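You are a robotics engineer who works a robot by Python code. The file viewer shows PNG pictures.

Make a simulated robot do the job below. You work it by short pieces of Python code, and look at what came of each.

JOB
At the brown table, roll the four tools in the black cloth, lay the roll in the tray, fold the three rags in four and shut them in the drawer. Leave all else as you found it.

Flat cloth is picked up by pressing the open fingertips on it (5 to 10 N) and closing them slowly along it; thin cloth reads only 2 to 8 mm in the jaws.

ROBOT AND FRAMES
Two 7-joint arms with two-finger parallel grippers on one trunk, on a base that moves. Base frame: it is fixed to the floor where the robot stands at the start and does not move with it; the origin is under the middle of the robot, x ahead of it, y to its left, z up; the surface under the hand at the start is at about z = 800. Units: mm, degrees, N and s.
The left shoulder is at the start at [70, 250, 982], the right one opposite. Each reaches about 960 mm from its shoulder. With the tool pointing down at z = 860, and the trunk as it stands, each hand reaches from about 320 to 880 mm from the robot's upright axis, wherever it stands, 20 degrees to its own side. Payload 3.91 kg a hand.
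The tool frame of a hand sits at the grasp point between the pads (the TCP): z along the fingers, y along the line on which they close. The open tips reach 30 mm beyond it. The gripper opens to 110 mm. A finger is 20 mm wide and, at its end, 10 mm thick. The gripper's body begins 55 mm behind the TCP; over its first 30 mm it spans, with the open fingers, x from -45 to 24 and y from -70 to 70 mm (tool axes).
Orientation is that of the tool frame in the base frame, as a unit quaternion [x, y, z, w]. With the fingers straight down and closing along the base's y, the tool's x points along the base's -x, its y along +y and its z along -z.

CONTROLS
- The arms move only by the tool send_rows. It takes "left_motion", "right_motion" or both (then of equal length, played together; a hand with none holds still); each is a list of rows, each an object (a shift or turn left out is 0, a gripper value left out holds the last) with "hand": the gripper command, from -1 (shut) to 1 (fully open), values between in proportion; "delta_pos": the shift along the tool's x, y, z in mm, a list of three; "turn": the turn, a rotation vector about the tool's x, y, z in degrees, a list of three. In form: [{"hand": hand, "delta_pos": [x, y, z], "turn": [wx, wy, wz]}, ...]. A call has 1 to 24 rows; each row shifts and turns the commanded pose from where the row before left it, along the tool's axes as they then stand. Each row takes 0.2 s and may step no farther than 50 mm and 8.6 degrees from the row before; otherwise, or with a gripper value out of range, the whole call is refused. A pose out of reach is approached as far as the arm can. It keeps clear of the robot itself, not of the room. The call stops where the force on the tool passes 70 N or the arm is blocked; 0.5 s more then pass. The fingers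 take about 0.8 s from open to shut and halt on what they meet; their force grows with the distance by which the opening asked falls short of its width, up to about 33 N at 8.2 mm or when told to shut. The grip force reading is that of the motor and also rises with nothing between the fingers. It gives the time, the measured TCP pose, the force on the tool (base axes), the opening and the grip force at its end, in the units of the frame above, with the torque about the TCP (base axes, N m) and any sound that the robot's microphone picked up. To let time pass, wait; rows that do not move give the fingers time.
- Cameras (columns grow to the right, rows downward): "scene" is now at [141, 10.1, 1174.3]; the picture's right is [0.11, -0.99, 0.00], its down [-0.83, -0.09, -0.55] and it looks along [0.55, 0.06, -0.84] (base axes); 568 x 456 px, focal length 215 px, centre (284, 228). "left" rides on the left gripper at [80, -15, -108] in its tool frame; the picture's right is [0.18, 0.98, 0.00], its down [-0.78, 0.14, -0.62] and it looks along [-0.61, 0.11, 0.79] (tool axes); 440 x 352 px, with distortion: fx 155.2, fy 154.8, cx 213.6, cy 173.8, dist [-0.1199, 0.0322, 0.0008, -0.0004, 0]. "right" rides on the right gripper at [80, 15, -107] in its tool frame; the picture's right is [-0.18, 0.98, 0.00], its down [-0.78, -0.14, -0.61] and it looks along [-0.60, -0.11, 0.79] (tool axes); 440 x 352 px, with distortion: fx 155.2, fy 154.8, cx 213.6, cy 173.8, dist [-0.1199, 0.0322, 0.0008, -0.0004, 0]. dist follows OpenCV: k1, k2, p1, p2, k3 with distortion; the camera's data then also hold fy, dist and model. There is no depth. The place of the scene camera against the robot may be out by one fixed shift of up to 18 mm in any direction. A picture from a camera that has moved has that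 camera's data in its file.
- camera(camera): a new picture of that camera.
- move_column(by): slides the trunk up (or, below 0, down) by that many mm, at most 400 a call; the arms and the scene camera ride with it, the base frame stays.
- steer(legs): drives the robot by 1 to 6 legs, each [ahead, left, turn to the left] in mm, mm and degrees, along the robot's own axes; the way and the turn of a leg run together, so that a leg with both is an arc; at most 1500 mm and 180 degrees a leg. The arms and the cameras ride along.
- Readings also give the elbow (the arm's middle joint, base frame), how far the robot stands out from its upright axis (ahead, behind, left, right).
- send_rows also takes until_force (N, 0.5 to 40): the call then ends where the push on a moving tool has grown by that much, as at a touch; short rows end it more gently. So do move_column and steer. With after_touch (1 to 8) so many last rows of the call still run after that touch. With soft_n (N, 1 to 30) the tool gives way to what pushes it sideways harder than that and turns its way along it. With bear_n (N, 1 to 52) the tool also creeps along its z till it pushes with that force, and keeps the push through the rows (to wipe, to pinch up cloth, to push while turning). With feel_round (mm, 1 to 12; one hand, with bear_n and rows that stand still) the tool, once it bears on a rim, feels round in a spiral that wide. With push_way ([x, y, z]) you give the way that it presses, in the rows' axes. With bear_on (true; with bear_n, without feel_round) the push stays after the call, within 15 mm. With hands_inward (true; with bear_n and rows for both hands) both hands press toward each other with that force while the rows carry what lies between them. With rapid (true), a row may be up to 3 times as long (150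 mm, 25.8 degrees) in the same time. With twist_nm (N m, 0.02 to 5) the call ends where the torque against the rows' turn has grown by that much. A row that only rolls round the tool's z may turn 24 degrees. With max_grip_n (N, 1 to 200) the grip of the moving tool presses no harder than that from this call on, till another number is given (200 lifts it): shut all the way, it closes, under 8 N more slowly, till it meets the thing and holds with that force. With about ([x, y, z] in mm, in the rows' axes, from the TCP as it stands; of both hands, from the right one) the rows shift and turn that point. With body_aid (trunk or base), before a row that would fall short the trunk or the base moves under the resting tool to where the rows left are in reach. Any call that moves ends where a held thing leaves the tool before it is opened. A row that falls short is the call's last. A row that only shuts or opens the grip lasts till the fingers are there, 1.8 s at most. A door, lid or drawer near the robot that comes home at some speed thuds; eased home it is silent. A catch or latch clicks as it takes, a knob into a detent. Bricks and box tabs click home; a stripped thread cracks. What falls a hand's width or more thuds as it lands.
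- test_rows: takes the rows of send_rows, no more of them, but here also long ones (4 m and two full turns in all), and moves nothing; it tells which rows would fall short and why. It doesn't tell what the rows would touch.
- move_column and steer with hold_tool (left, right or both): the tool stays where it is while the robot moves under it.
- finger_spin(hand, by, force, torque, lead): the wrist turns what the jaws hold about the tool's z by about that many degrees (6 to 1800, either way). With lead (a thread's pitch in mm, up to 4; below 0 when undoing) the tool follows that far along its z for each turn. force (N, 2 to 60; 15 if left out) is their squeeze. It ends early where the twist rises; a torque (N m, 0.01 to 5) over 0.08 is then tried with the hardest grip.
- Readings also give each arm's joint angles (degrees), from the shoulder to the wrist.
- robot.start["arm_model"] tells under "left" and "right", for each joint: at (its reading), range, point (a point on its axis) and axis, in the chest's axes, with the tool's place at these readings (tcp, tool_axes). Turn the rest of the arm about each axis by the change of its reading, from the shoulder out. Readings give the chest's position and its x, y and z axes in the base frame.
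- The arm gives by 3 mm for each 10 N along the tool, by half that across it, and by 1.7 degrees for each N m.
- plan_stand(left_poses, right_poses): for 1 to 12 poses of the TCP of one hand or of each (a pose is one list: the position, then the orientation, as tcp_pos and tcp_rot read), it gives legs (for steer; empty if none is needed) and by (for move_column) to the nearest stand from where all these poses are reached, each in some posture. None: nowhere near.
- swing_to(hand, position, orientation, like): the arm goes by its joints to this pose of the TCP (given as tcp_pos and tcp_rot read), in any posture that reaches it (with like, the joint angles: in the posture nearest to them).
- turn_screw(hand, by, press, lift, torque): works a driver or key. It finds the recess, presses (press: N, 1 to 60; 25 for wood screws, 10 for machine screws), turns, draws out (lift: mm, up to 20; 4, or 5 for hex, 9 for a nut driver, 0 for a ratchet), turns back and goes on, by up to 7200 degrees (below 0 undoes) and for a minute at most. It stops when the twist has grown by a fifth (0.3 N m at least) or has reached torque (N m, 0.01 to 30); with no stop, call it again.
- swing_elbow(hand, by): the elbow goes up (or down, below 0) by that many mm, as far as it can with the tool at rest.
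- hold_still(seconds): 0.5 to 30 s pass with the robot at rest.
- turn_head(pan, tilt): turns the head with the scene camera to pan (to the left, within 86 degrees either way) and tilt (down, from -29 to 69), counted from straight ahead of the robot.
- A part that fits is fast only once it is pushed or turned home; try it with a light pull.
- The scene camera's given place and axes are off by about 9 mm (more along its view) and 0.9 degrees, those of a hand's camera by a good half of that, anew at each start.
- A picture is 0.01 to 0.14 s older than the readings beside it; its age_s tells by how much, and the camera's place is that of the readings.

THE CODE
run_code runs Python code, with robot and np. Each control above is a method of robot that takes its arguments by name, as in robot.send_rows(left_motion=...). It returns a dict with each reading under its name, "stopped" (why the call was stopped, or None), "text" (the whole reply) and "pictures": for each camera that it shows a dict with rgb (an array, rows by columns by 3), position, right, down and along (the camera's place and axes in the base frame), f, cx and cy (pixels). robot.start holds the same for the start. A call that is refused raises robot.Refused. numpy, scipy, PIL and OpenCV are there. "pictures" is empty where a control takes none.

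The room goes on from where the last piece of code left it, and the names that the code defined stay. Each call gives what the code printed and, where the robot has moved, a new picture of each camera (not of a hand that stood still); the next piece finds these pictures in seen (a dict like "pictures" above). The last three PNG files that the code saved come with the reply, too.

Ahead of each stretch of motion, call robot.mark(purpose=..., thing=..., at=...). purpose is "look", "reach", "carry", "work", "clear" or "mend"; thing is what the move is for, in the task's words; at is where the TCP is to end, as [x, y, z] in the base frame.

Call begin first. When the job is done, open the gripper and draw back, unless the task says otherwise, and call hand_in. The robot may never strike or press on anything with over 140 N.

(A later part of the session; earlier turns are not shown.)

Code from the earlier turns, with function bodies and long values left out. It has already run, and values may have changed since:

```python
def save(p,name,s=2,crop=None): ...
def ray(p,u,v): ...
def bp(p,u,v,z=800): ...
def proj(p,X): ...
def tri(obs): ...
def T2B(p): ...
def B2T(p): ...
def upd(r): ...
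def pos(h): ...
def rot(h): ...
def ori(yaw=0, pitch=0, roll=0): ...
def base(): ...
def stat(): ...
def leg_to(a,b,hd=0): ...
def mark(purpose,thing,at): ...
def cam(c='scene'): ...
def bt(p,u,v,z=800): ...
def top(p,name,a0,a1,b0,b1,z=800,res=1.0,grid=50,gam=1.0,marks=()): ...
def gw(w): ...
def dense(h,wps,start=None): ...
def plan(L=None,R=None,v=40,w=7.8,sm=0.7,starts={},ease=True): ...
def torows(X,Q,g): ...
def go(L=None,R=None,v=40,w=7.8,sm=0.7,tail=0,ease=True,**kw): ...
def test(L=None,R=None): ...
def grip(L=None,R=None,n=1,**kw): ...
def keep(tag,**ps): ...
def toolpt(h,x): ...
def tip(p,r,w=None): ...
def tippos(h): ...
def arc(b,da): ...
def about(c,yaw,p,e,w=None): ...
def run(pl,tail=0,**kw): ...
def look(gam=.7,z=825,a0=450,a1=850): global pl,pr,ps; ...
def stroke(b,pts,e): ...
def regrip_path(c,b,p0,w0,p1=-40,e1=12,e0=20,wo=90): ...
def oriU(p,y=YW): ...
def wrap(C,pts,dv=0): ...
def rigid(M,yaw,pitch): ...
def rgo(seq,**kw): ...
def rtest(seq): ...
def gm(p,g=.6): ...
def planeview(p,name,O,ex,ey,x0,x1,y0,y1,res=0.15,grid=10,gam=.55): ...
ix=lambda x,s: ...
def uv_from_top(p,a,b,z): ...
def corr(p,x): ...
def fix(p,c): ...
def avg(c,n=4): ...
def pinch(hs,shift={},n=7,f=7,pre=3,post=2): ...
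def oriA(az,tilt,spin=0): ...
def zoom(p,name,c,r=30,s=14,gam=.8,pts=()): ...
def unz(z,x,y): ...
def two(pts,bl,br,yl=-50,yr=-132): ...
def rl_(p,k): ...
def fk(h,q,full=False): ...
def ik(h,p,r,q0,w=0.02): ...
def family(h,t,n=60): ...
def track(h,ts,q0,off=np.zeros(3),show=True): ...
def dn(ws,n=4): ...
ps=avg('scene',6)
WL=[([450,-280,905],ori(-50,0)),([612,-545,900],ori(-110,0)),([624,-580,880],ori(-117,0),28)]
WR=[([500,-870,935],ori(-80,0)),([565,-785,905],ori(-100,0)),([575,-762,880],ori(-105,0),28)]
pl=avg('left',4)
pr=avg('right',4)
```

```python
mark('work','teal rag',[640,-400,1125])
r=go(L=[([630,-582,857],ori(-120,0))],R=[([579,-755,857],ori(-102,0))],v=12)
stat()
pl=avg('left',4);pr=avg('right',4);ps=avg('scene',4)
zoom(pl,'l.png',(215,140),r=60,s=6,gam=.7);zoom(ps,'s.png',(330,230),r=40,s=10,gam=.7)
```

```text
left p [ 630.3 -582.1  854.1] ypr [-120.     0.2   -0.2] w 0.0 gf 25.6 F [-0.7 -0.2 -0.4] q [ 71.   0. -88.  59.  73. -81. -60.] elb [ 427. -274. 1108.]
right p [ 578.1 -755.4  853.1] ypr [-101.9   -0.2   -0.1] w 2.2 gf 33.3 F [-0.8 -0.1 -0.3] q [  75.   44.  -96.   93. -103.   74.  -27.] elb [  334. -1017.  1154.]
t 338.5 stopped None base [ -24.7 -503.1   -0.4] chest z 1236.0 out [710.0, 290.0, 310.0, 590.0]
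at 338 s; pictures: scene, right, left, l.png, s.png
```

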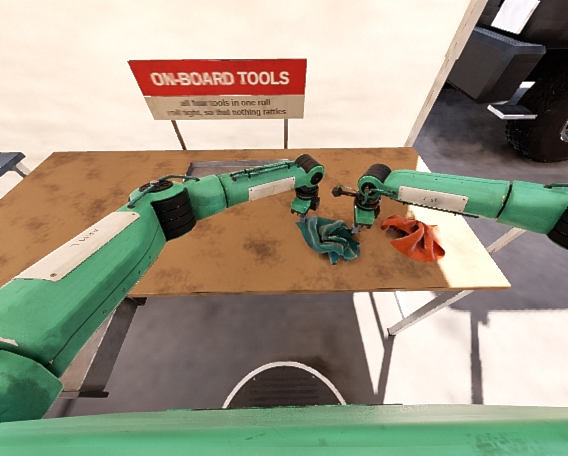

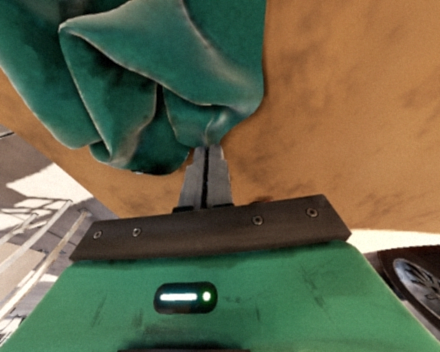

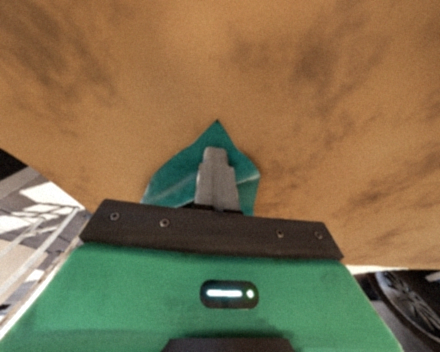

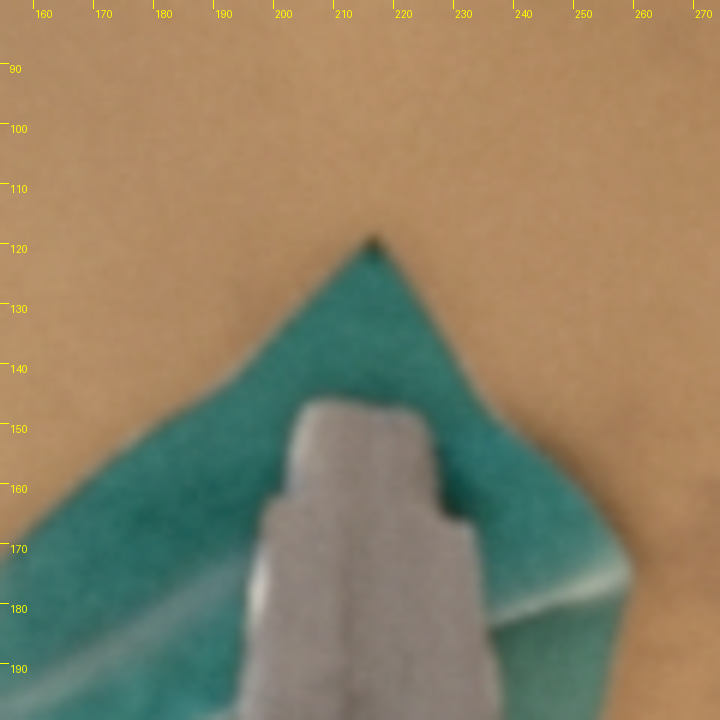

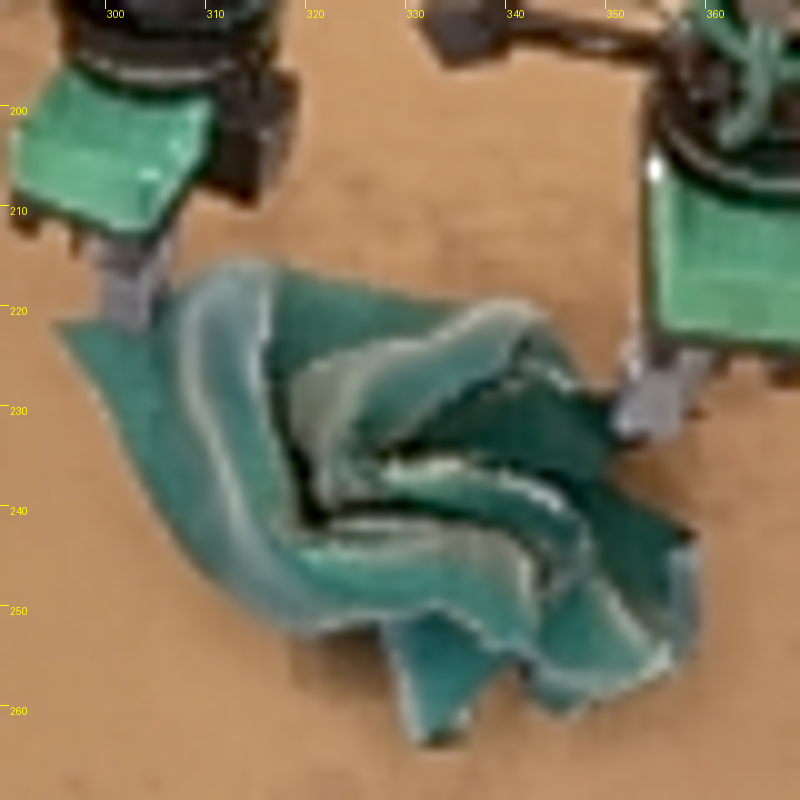

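```python
top(pl,'l.png',540,700,-700,-520,802,res=0.25,grid=20,gam=.7,marks=[[630,-584]])
top(ps,'s.png',540,700,-700,-520,802,res=0.25,grid=20,gam=.7,marks=[[630,-584]])
```

```text
at 338 s; pictures: l.png, s.png
```

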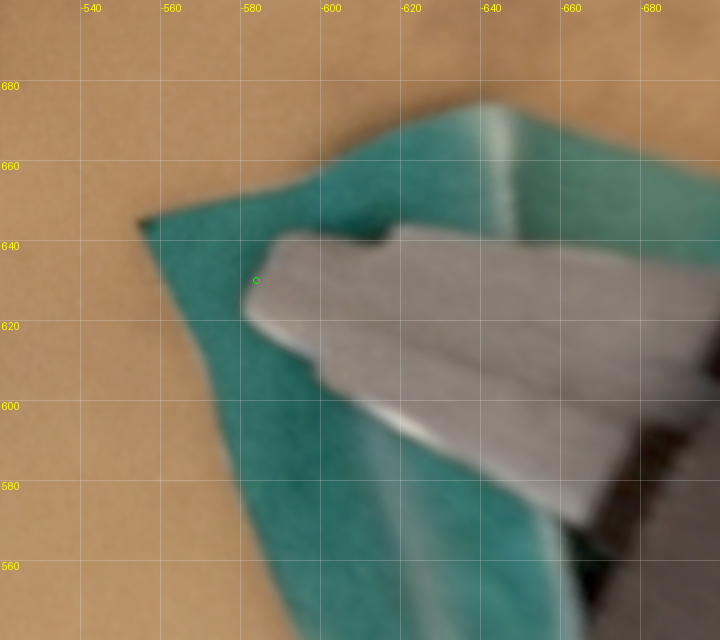

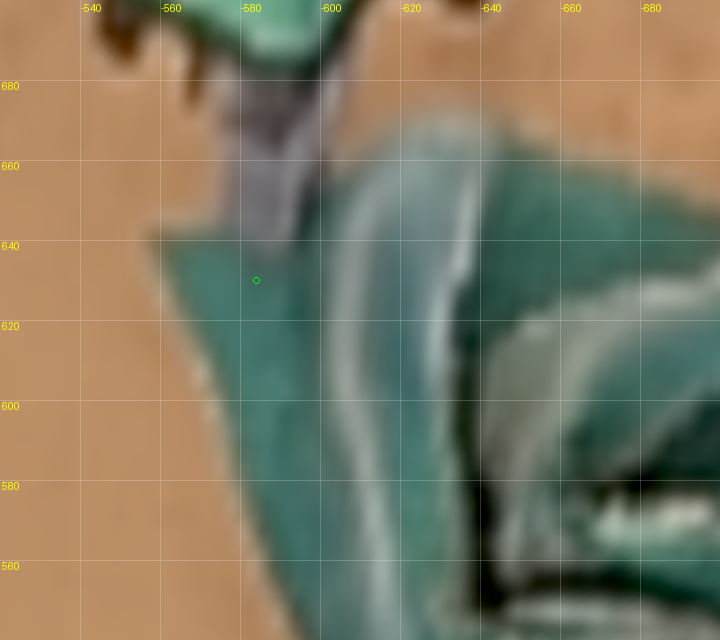

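```python
mark('mend','teal rag',[626,-589,832])
r=go(L=[([627,-588,856],ori(-116,0),42),([626,-589,836],ori(-114,0),42)],v=[2.5,12])
r=pinch(['left'],n=9,f=8)
stat()
pl=avg('left',4);ps=avg('scene',4)
zoom(pl,'l.png',(215,140),r=60,s=6,gam=.7);zoom(ps,'s.png',(330,230),r=40,s=10,gam=.7)
```

```text
left p [ 626.1 -588.9  832.4] ypr [-114.1   -0.2    0.2] w 2.2 gf 32.5 F [-1.7  0.6  8.4] q [ 69.  -1. -88.  56.  71. -80. -54.] elb [ 421. -284. 1094.]
right p [ 578.2 -755.2  853.2] ypr [-102.    -0.2   -0.1] w 2.2 gf 33.2 F [-0.9  0.3 -0.5] q [  75.   44.  -96.   92. -103.   74.  -27.] elb [  335. -1016.  1154.]
t 344.8 stopped None base [ -24.7 -503.1   -0.4] chest z 1236.4 out [710.0, 290.0, 310.0, 590.0]
at 345 s; pictures: scene, left, l.png, s.png
```

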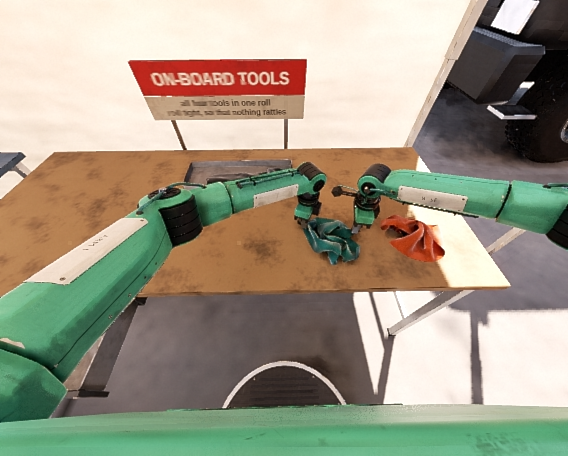

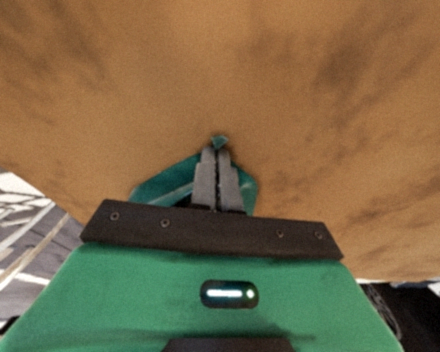

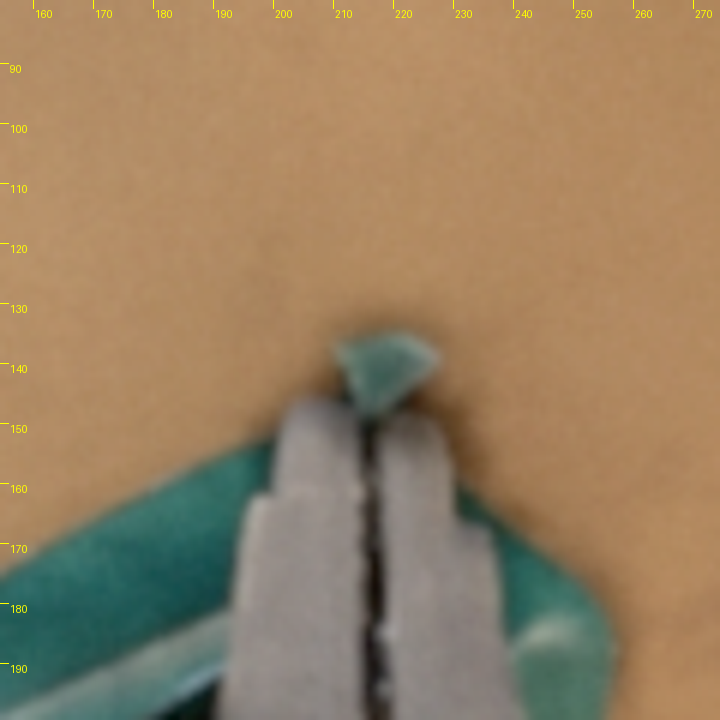

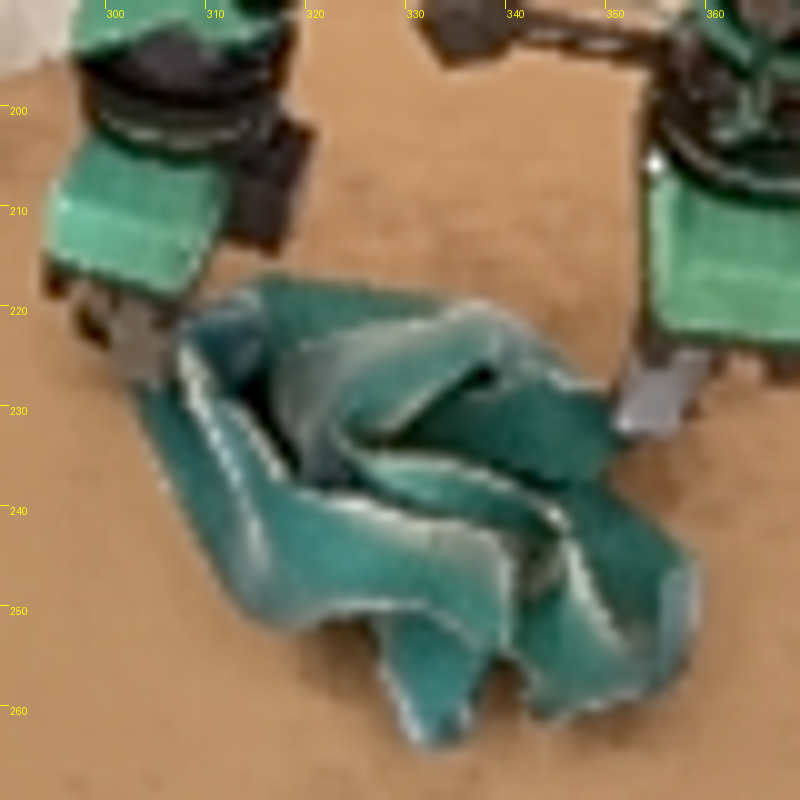

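```python
WL=[tip([630,-575,860],ori(-118,0)),tip([650,-490,980],ori(-127,0)),tip([672,-400,1085],ori(-133,-4)),tip([678,-385,1108],ori(-134,-6))]
WR=[tip([590,-755,865],ori(-92,0)),tip([630,-705,980],ori(-66,0)),tip([668,-640,1085],ori(-49,-4)),tip([678,-627,1108],ori(-46,-6))]
test(L=WL,R=WR)
mark('work','teal rag',WL[-1][0])
r=go(L=WL,R=WR,v=[18,26,24,12],tail=3)
stat()
ps=avg('scene',4)
planeview(ps,'v.png',[678,0,0],[0,-1,0],[0,0,1],300,720,760,1160,res=0.5,grid=20,gam=.7)
```

```text
every row is in reach
left p [ 675.1 -384.1 1134.6] ypr [-134.2   -5.5   -0.3] w 2.2 gf 33.0 F [-0.7 -3.8 -0.6] q [ 90.  25. -77.  78.  83. -99. -81.] elb [ 420. -105. 1245.]
right p [ 675.2 -624.1 1138.1] ypr [-45.9  -5.8  -0.1] w 2.4 gf 33.0 F [-0.7  3.1 -0.7] q [ 97.  25. -87.  78. -90.  93. -82.] elb [ 412. -904. 1284.]
t 349.3 stopped None base [ -24.7 -503.1   -0.4] chest z 1238.0 out [750.0, 290.0, 480.0, 480.0]
at 351 s; pictures: scene, right, left, v.png
```

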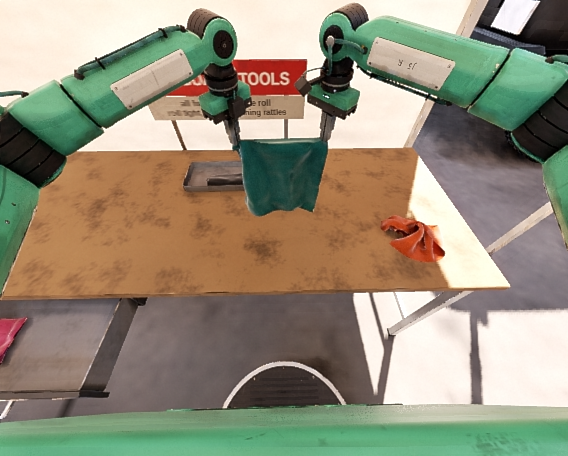

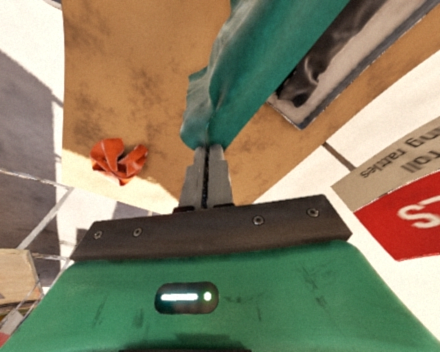

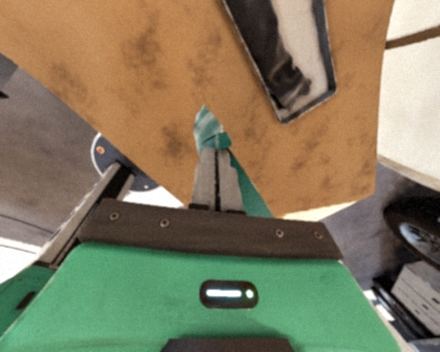

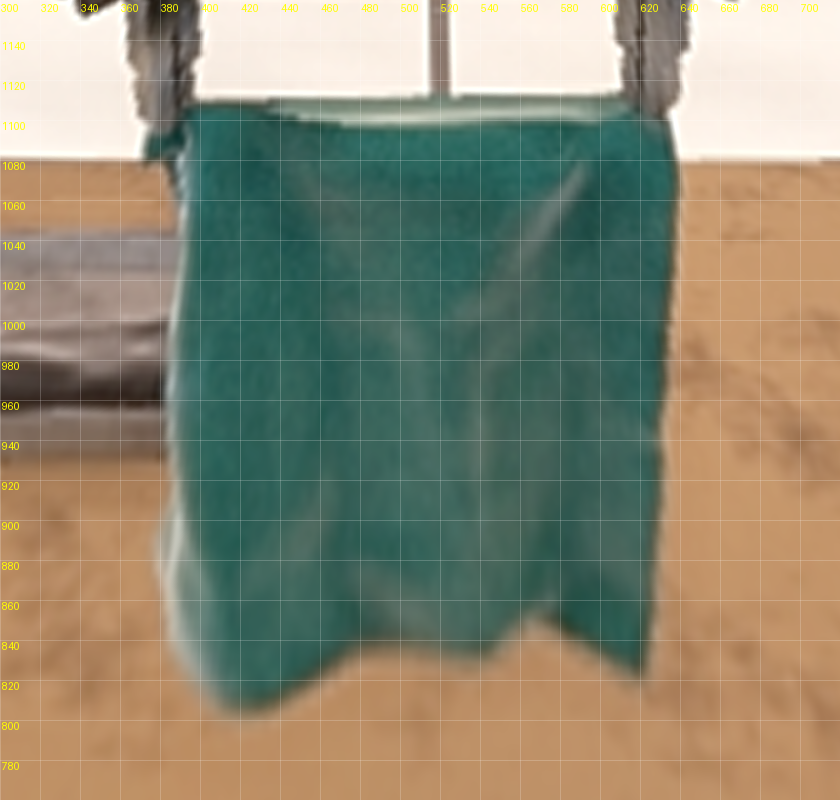

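```python
pts=[(686,1085,-4),(680,1045,-2),(560,948,-5),(438,862,-12)]
WL,WR=two(pts,-386,-624,-134,-46)
test(L=WL,R=WR)
mark('work','teal rag',WL[-1][0])
r=go(L=WL,R=WR,v=[12,16,26,26],tail=1)
stat()
ps=avg('scene',4);pl=avg('left',4);pr=avg('right',4)
top(ps,'t.png',400,740,-720,-300,802,res=0.5,grid=20,gam=.7,marks=[tippos('left'),tippos('right')])
```

```text
every row is in reach
left p [ 433.4 -384.9  888.7] ypr [-133.8  -12.     0.2] w 2.0 gf 33.2 F [-0.6 -2.5 -0.3] q [ 66.  39. -91. 124.  54. -87. -47.] elb [ 346.  -18. 1101.]
right p [ 431.7 -624.9  890.7] ypr [-45.8 -12.3  -0. ] w 2.2 gf 33.2 F [-0.4  2.9 -0.2] q [  76.   38. -102.  124. -123.   80.  -43.] elb [ 359. -987. 1150.]
t 355.5 stopped None base [ -24.7 -503.1   -0.4] chest z 1231.5 out [500.0, 290.0, 550.0, 560.0]
at 356 s; pictures: scene, right, left, t.png
```

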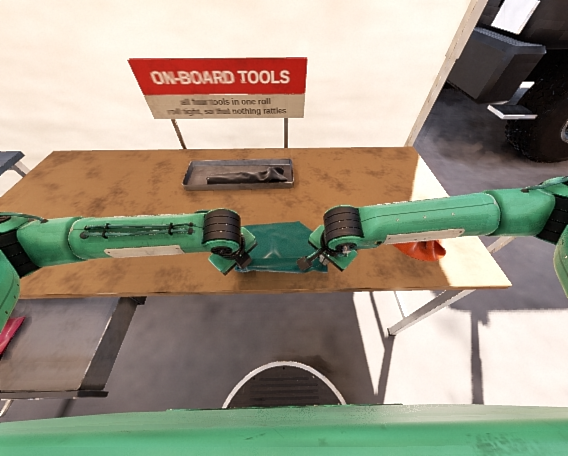

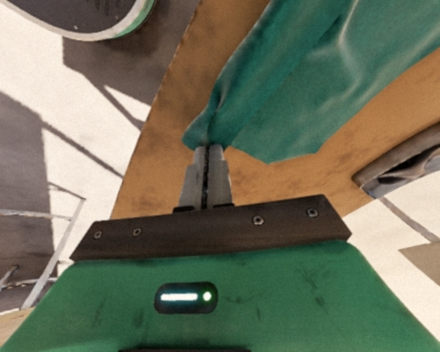

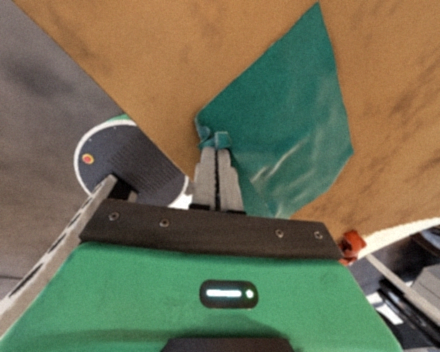

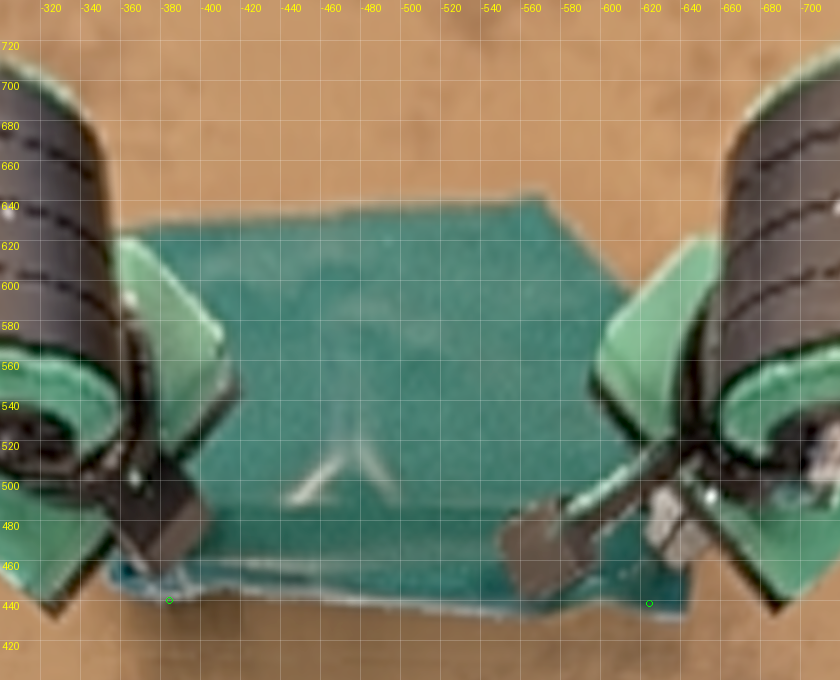

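```python
top(pl,'l.png',400,740,-720,-300,802,res=0.45,grid=20,gam=.7,marks=[tippos('left'),tippos('right')])
top(pr,'r.png',400,740,-720,-300,802,res=0.45,grid=20,gam=.7,marks=[tippos('left'),tippos('right')])
zoom(pr,'z.png',(290,120),r=70,s=6,gam=.7)
```

```text
at 356 s; pictures: l.png, r.png, z.png
```

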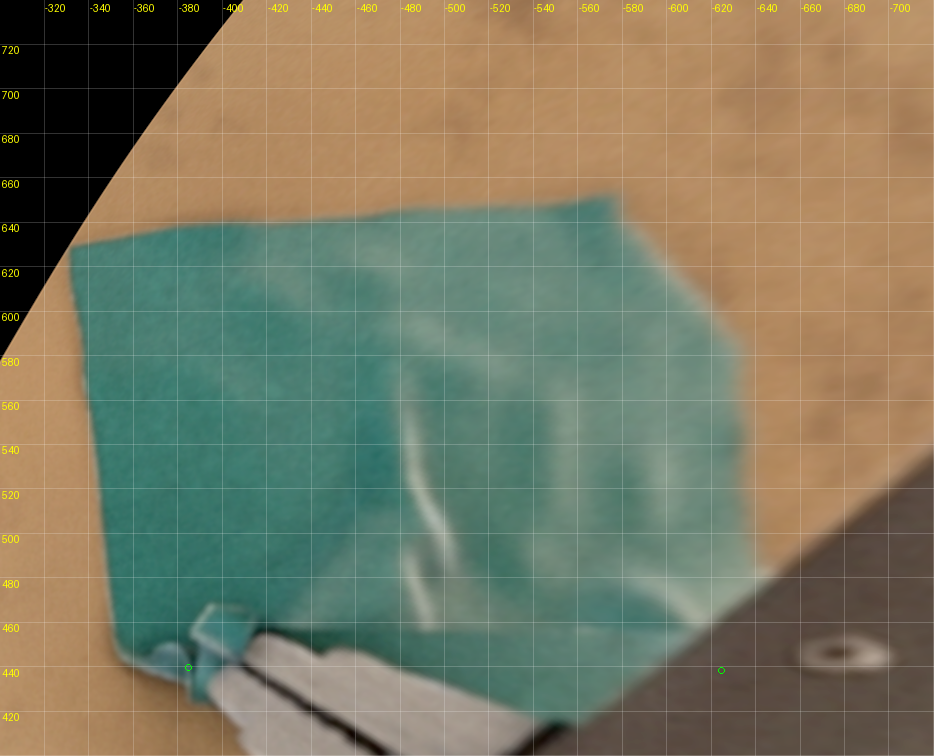

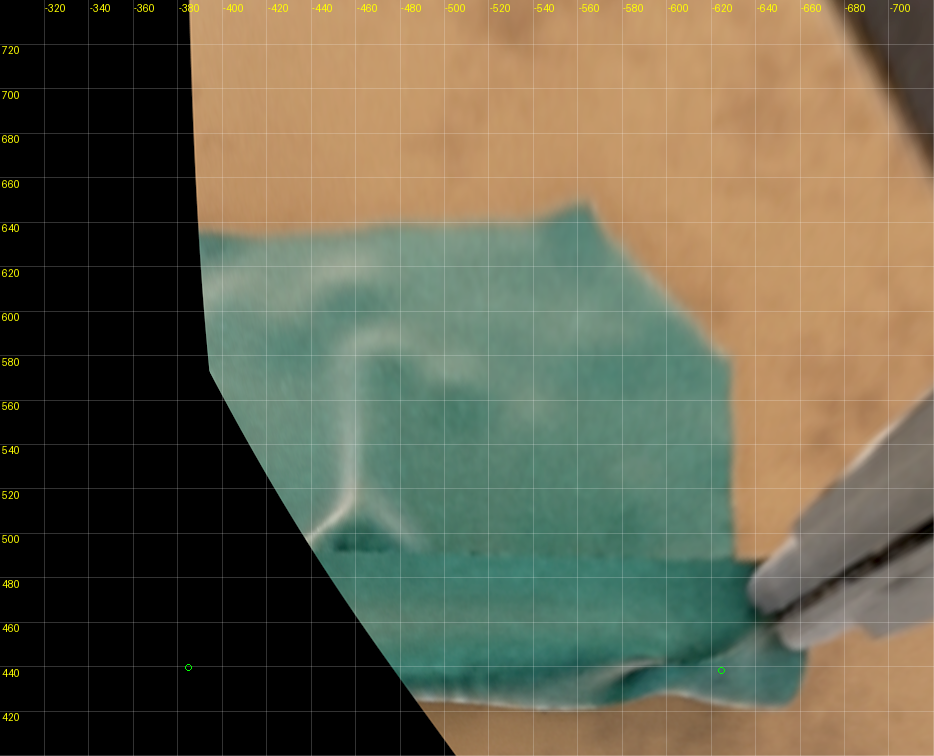

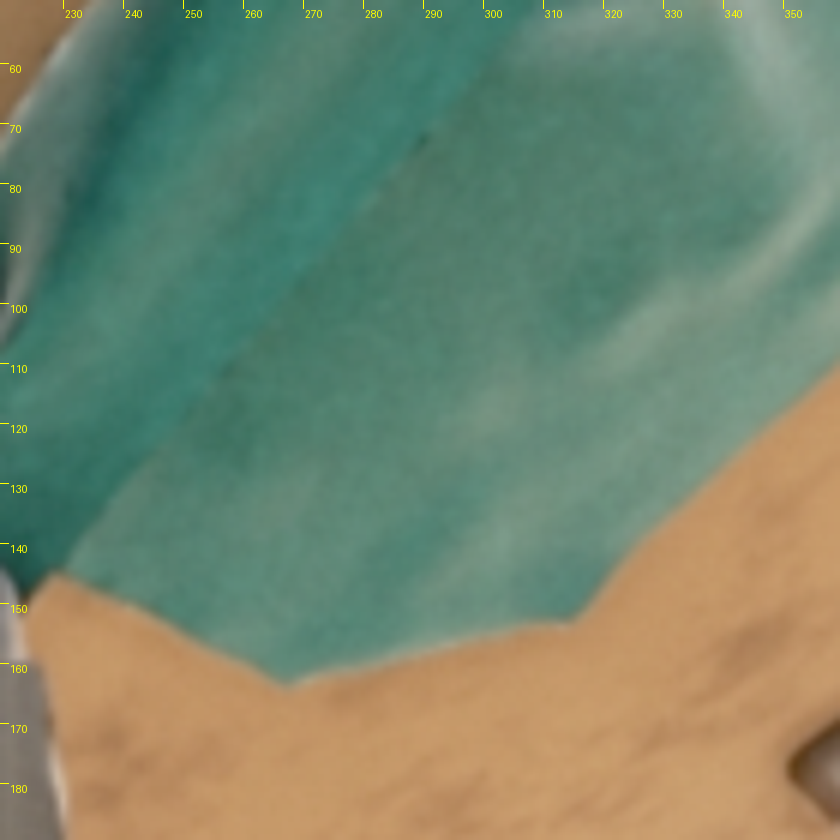

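```python
pts=[(540,950,-6),(640,1060,-4),(720,1104,-8),(750,1104,-10)]
WL,WR=two(pts,-386,-623,-134,-46)
test(L=WL,R=WR)
mark('mend','teal rag',WL[-1][0])
r=go(L=WL,R=WR,v=[30,30,22,10],tail=3)
stat()
ps=avg('scene',4);pl=avg('left',4);pr=avg('right',4)
planeview(ps,'v.png',[750,0,0],[0,-1,0],[0,0,1],300,720,760,1160,res=0.5,grid=20,gam=.7)
zoom(pr,'r.png',(215,90),r=70,s=6,gam=.7);zoom(pl,'l.png',(215,130),r=50,s=6,gam=.7)
```

```text
every row is in reach
left p [ 743.3 -386.2 1135.8] ypr [-134.1  -10.2    0.1] w 2.0 gf 33.3 F [-0.6 -2.5 -0.7] q [ 92.  19. -78.  64.  79. -95. -90.] elb [ 433. -144. 1251.]
right p [ 745.8 -624.5 1132.3] ypr [-46.1  -9.7   0.3] w 2.2 gf 33.0 F [-0.4  2.5 -0.6] q [ 97.  18. -88.  62. -93.  89. -91.] elb [ 427. -863. 1279.]
t 359.8 stopped None base [ -24.7 -503.1   -0.4] chest z 1231.2 out [820.0, 290.0, 440.0, 430.0]
at 362 s; pictures: scene, right, left, v.png, r.png, l.png
```

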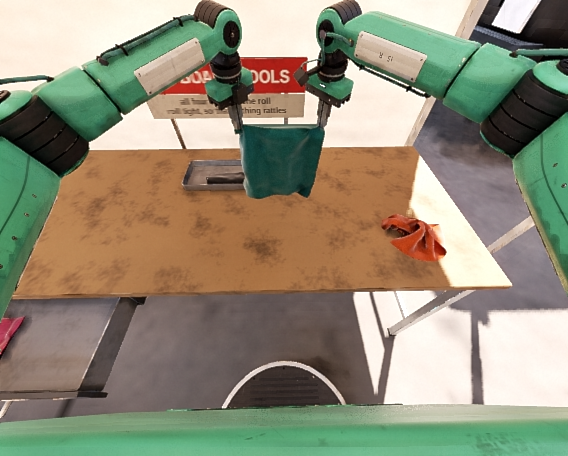

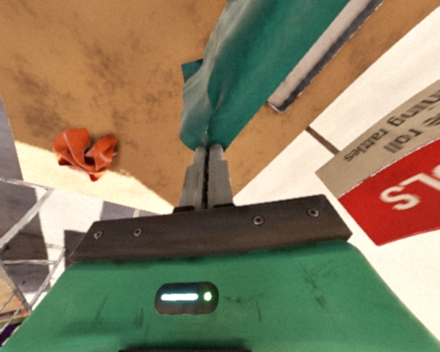

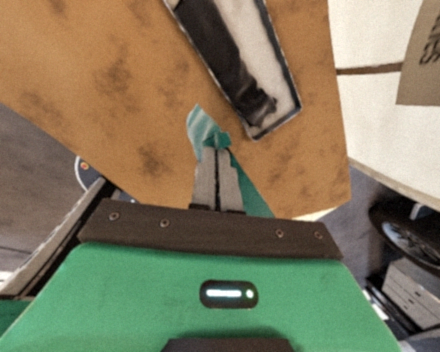

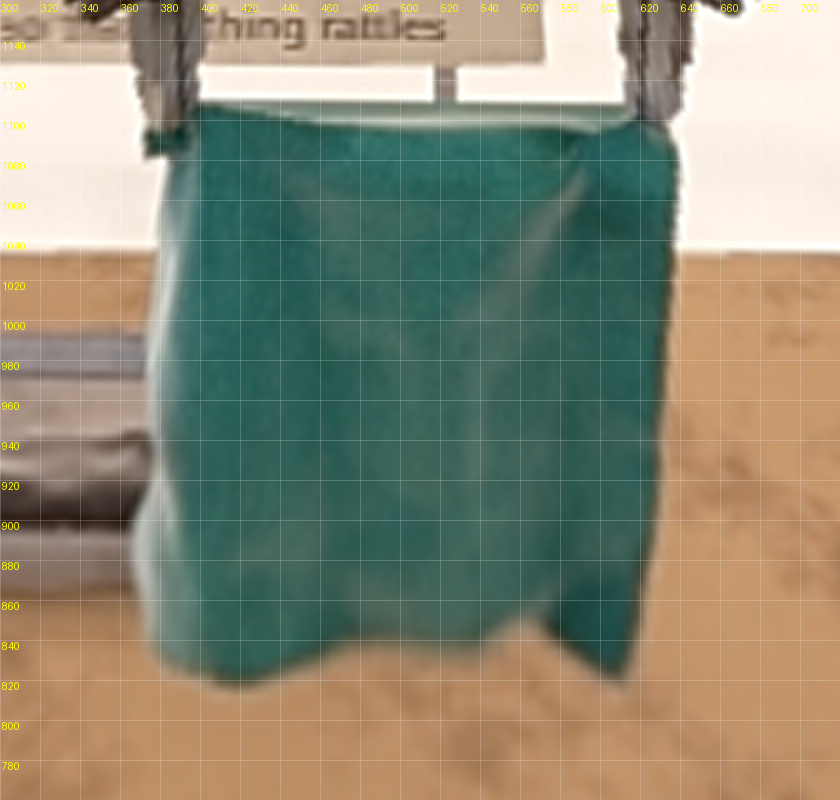

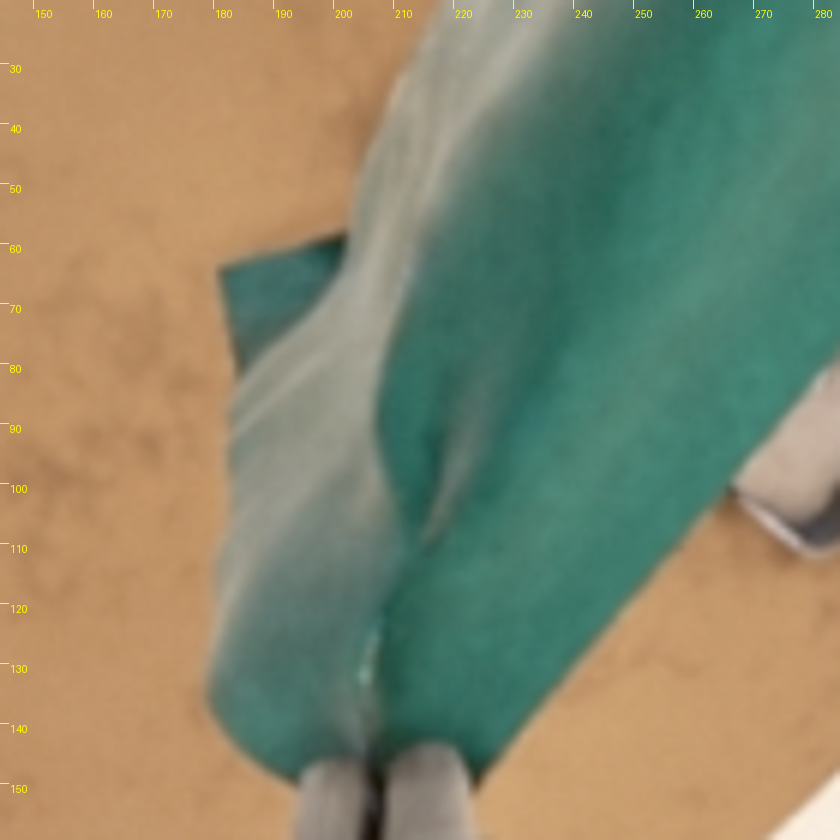

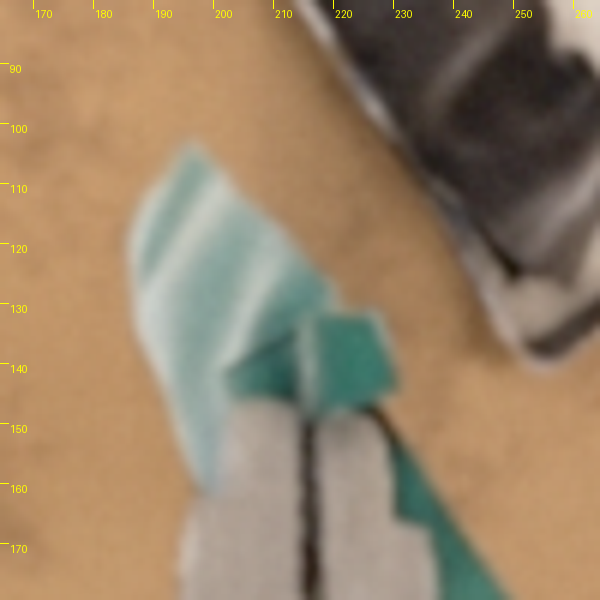

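```python
zoom(ps,'z.png',(300,185),r=25,s=14,gam=.7)
for u,v in [(309,197.5),(309.5,197)]:
    X=tri([(ps,u,v),(pr,181,64)]);print(B2T(X),proj(ps,X),proj(pr,X))
X=tri([(ps,296,191),(pr,202,58)]);print(B2T(X),proj(ps,X),proj(pr,X))
print(tippos('right'))
```

```text
[ 697.7 -600.5  865.7] [306.9 197.6] [178.9  67.5]
[ 697.5 -601.2  868.3] [307.1 197.1] [178.6  67.9]
[ 727.5 -562.1  871.5] [295.8 191. ] [201.8  58.3]
[ 750.9 -624.3 1102.7]
at 362 s; pictures: z.png
```

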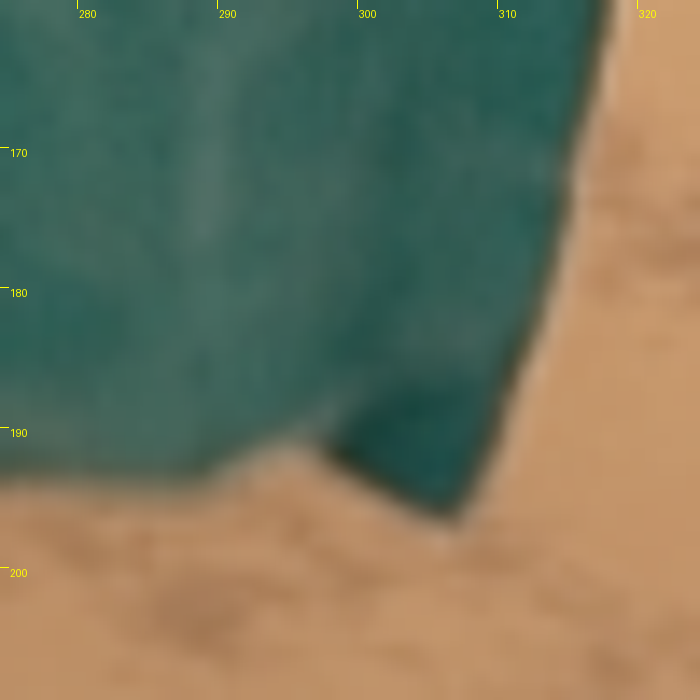

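```python
pts=[(742,1068,-8),(690,1046,-6),(630,1028,-5),(578,1006,-5),(495,938,-8),(408,862,-12)]
WL,WR=two(pts,-386,-623,-134,-46)
test(L=WL,R=WR)
mark('mend','teal rag',WL[-1][0])
r=go(L=WL,R=WR,v=[16,22,22,22,26,26],tail=1)
stat()
ps=avg('scene',4);pl=avg('left',4);pr=avg('right',4)
top(pl,'l.png',380,700,-720,-300,802,res=0.5,grid=20,gam=.7,marks=[tippos('left'),tippos('right')])
top(pr,'r.png',380,700,-720,-300,802,res=0.5,grid=20,gam=.7,marks=[tippos('left'),tippos('right')])
```

```text
every row is in reach
left p [ 402.4 -387.8  890.4] ypr [-133.8  -12.1   -0. ] w 2.0 gf 32.9 F [-0.4 -0.7 -0.4] q [ 65.  39. -92. 128.  52. -88. -43.] elb [ 342.  -18. 1097.]
right p [ 402.4 -623.7  890.6] ypr [-46.4 -12.   -0.3] w 2.2 gf 32.8 F [-0.3  0.7 -0.2] q [  76.   38. -103.  128. -125.   81.  -39.] elb [ 358. -987. 1148.]
t 367.4 stopped None base [ -24.7 -503.1   -0.4] chest z 1232.0 out [480.0, 290.0, 550.0, 560.0]
at 368 s; pictures: scene, right, left, l.png, r.png
```

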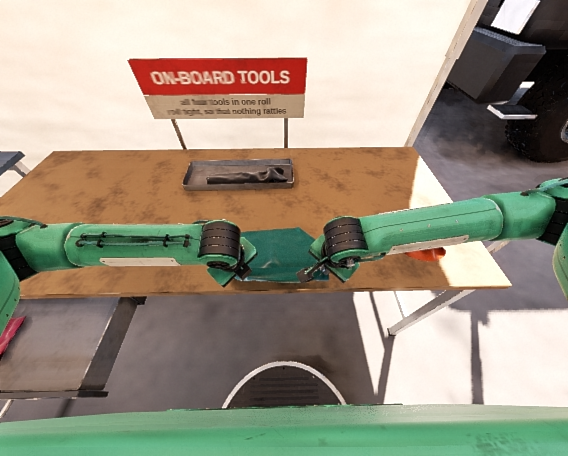

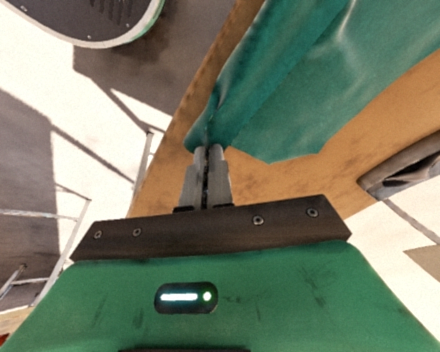

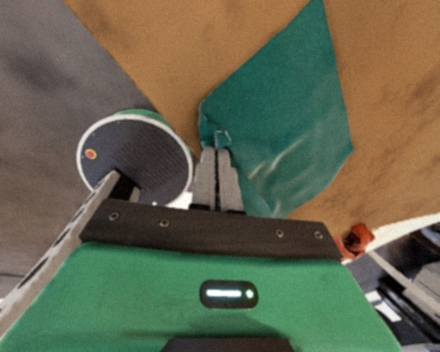

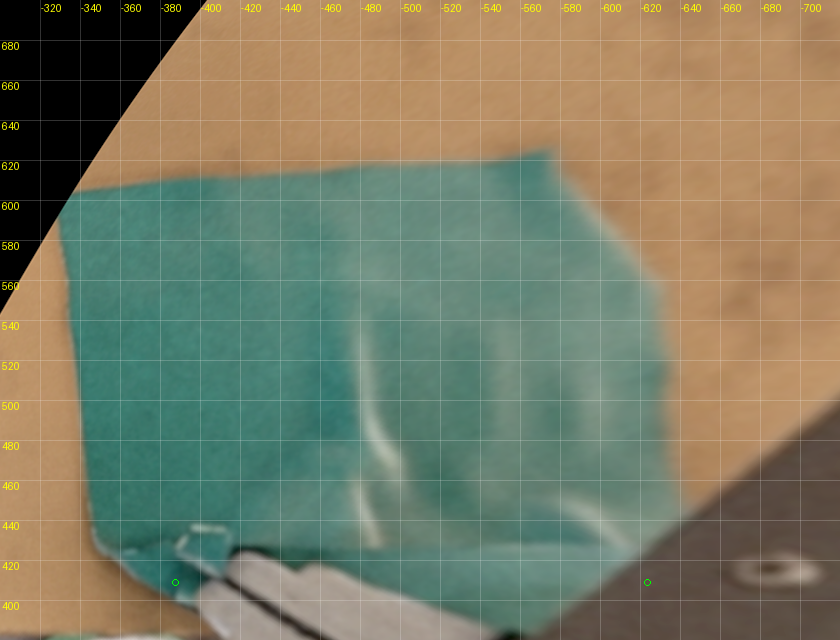

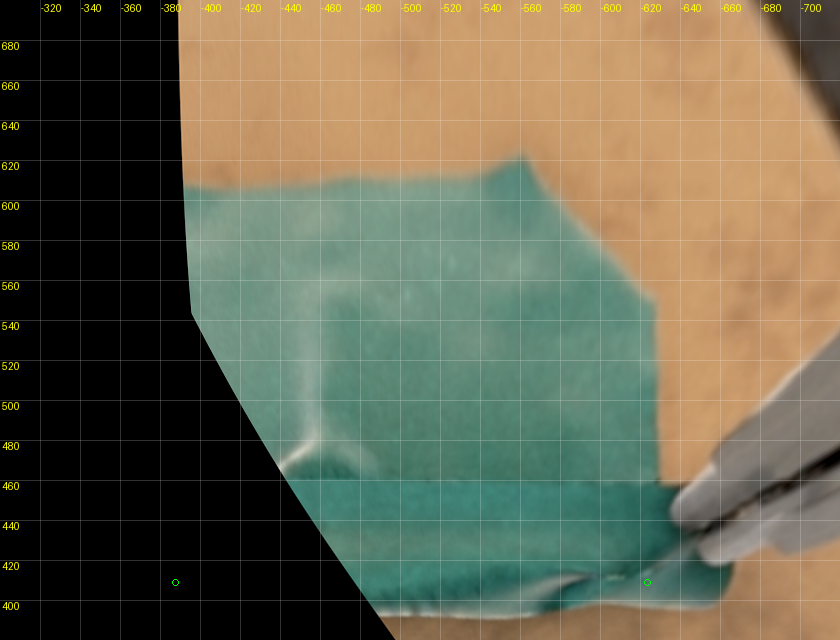

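```python
pts=[(425,950,-14),(425,1050,-16),(410,1098,-18)]
WL,WR=two(pts,-386,-623,-134,-46)
WL=[tip([425,-386,950],ori(-128,-14)),tip([425,-386,1050],ori(-118,-16)),tip([410,-386,1098],ori(-112,-18))]
WR=[tip([425,-623,950],ori(-52,-14)),tip([425,-623,1050],ori(-62,-16)),tip([410,-623,1098],ori(-68,-18))]
test(L=WL,R=WR)
mark('mend','teal rag',WL[-1][0])
r=go(L=WL,R=WR,v=[26,26,14],tail=3)
stat()
ps=avg('scene',4);pl=avg('left',4);pr=avg('right',4)
zoom(ps,'s.png',(284,220),r=100,s=4,gam=.7)
zoom(pr,'r.png',(200,90),r=80,s=5,gam=.7);zoom(pl,'l.png',(200,100),r=80,s=5,gam=.7)
```

```text
every row is in reach
left p [ 400.  -386.2 1126.3] ypr [-112.1  -17.9   -0. ] w 1.9 gf 33.0 F [-0.7 -2.5 -0.6] q [  94.   38.  -77.  136.   84. -101.  -16.] elb [ 374.  -22. 1251.]
right p [ 400.1 -622.7 1126.4] ypr [-67.6 -18.2   0.1] w 2.2 gf 32.7 F [-0.5  2.4 -0.6] q [ 98.  39. -82. 136. -95.  97. -17.] elb [ 363. -991. 1272.]
t 370.6 stopped None base [ -24.7 -503.1   -0.4] chest z 1225.4 out [480.0, 290.0, 560.0, 560.0]
at 373 s; pictures: scene, right, left, s.png, r.png, l.png
```

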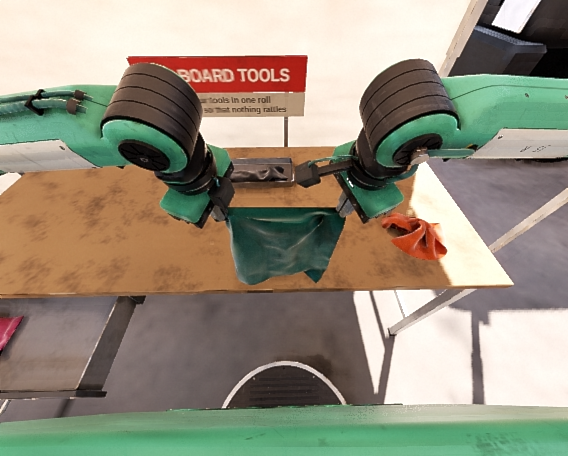

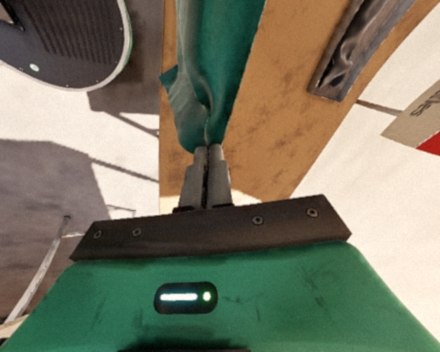

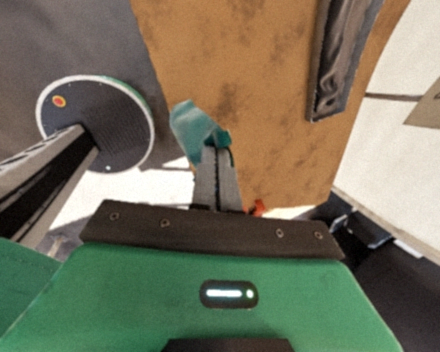

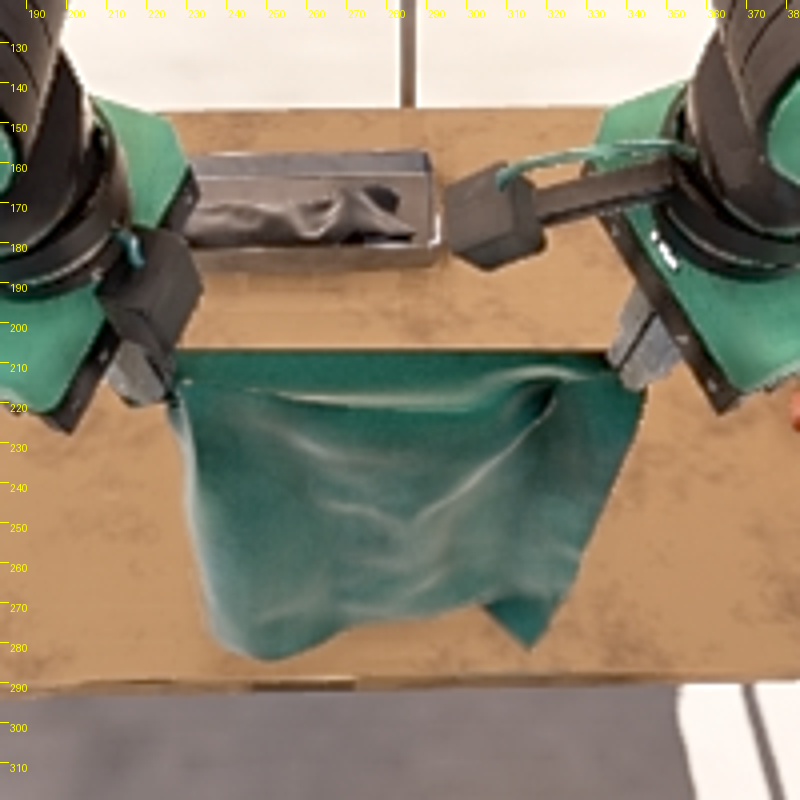

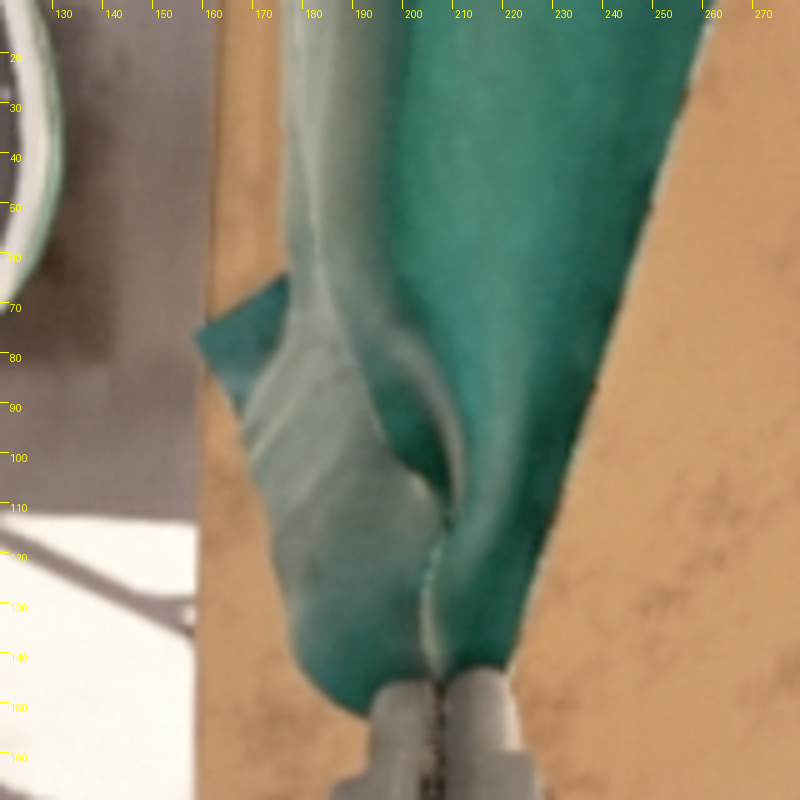

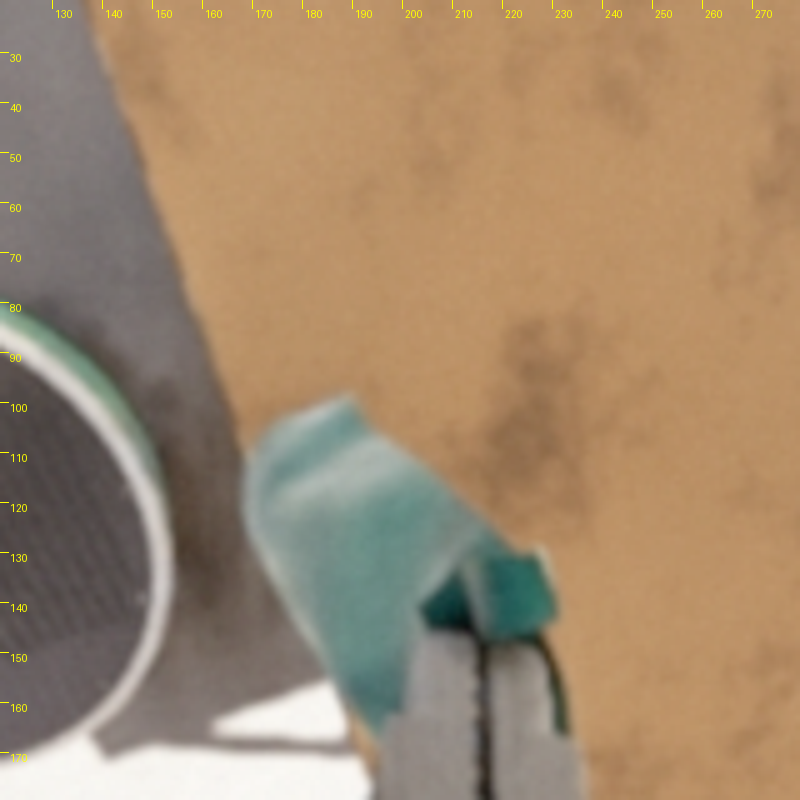

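```python
for z in (820,835,850):
    print(z,[bt(pl,u,v,z).round() for u,v in [(190,99),(175,104),(168,120)]],[bt(ps,u,v,z).round() for u,v in [(237,278),(250,284),(270,275),(304,270),(316,282)]],bt(pr,158,77,z).round())
```

```text
820 [array([ 440., -374.,  820.]), array([ 400., -375.,  820.]), array([ 370., -407.,  820.])] [array([ 408., -371.,  820.]), array([ 388., -410.,  820.]), array([ 414., -467.,  820.]), array([ 428., -569.,  820.]), array([ 388., -600.,  820.])] [ 368. -596.  820.]
835 [array([ 438., -371.,  835.]), array([ 400., -372.,  835.]), array([ 371., -403.,  835.])] [array([ 401., -374.,  835.]), array([ 381., -412.,  835.]), array([ 407., -468.,  835.]), array([ 420., -567.,  835.]), array([ 382., -597.,  835.])] [ 367. -594.  835.]
850 [array([ 436., -369.,  850.]), array([ 399., -370.,  850.]), array([ 371., -400.,  850.])] [array([ 393., -377.,  850.]), array([ 375., -414.,  850.]), array([ 400., -469.,  850.]), array([ 412., -565.,  850.]), array([ 375., -595.,  850.])] [ 367. -592.  850.]
at 373 s; pictures: none, as the robot has not moved
```

```python
pp=[(415,-3,1068,-16),(458,-25,1050,-12),(505,-42,1027,-8),(600,-48,945,-2),(700,-48,862,4)]
WL=[tip([a,-386+d,z],ori(-112,p)) for a,d,z,p in pp];WR=[tip([a,-622+d,z],ori(-68,p)) for a,d,z,p in pp]
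test(L=WL,R=WR)
mark('work','teal rag',WL[-1][0])
r=go(L=WL,R=WR,v=[14,20,22,26,26],tail=1)
stat()
ps=avg('scene',4);pl=avg('left',4);pr=avg('right',4)
top(ps,'t.png',420,760,-760,-340,802,res=0.45,grid=20,gam=.7,marks=[tippos('left'),tippos('right')])
top(pr,'r.png',420,760,-760,-340,802,res=0.45,grid=20,gam=.7,marks=[tippos('left'),tippos('right')])
top(pl,'l.png',420,760,-760,-340,802,res=0.45,grid=20,gam=.7,marks=[tippos('left'),tippos('right')])
```

```text
every row is in reach
left p [ 702.1 -434.1  893.2] ypr [-112.     3.6   -0.3] w 1.9 gf 33.4 F [-0.7 -2.9 -0.3] q [ 76.  12. -87.  56.  81. -85. -68.] elb [ 432. -190. 1138.]
right p [ 701.2 -671.6  891.4] ypr [-67.9   3.9  -0.1] w 2.2 gf 33.4 F [-0.6  2.9 -0.6] q [ 78.  22. -91.  60. -95.  83. -73.] elb [ 414. -886. 1153.]
t 376.9 stopped None base [ -24.7 -503.1   -0.4] chest z 1231.2 out [800.0, 290.0, 390.0, 460.0]
at 377 s; pictures: scene, right, left, t.png, r.png, l.png
```

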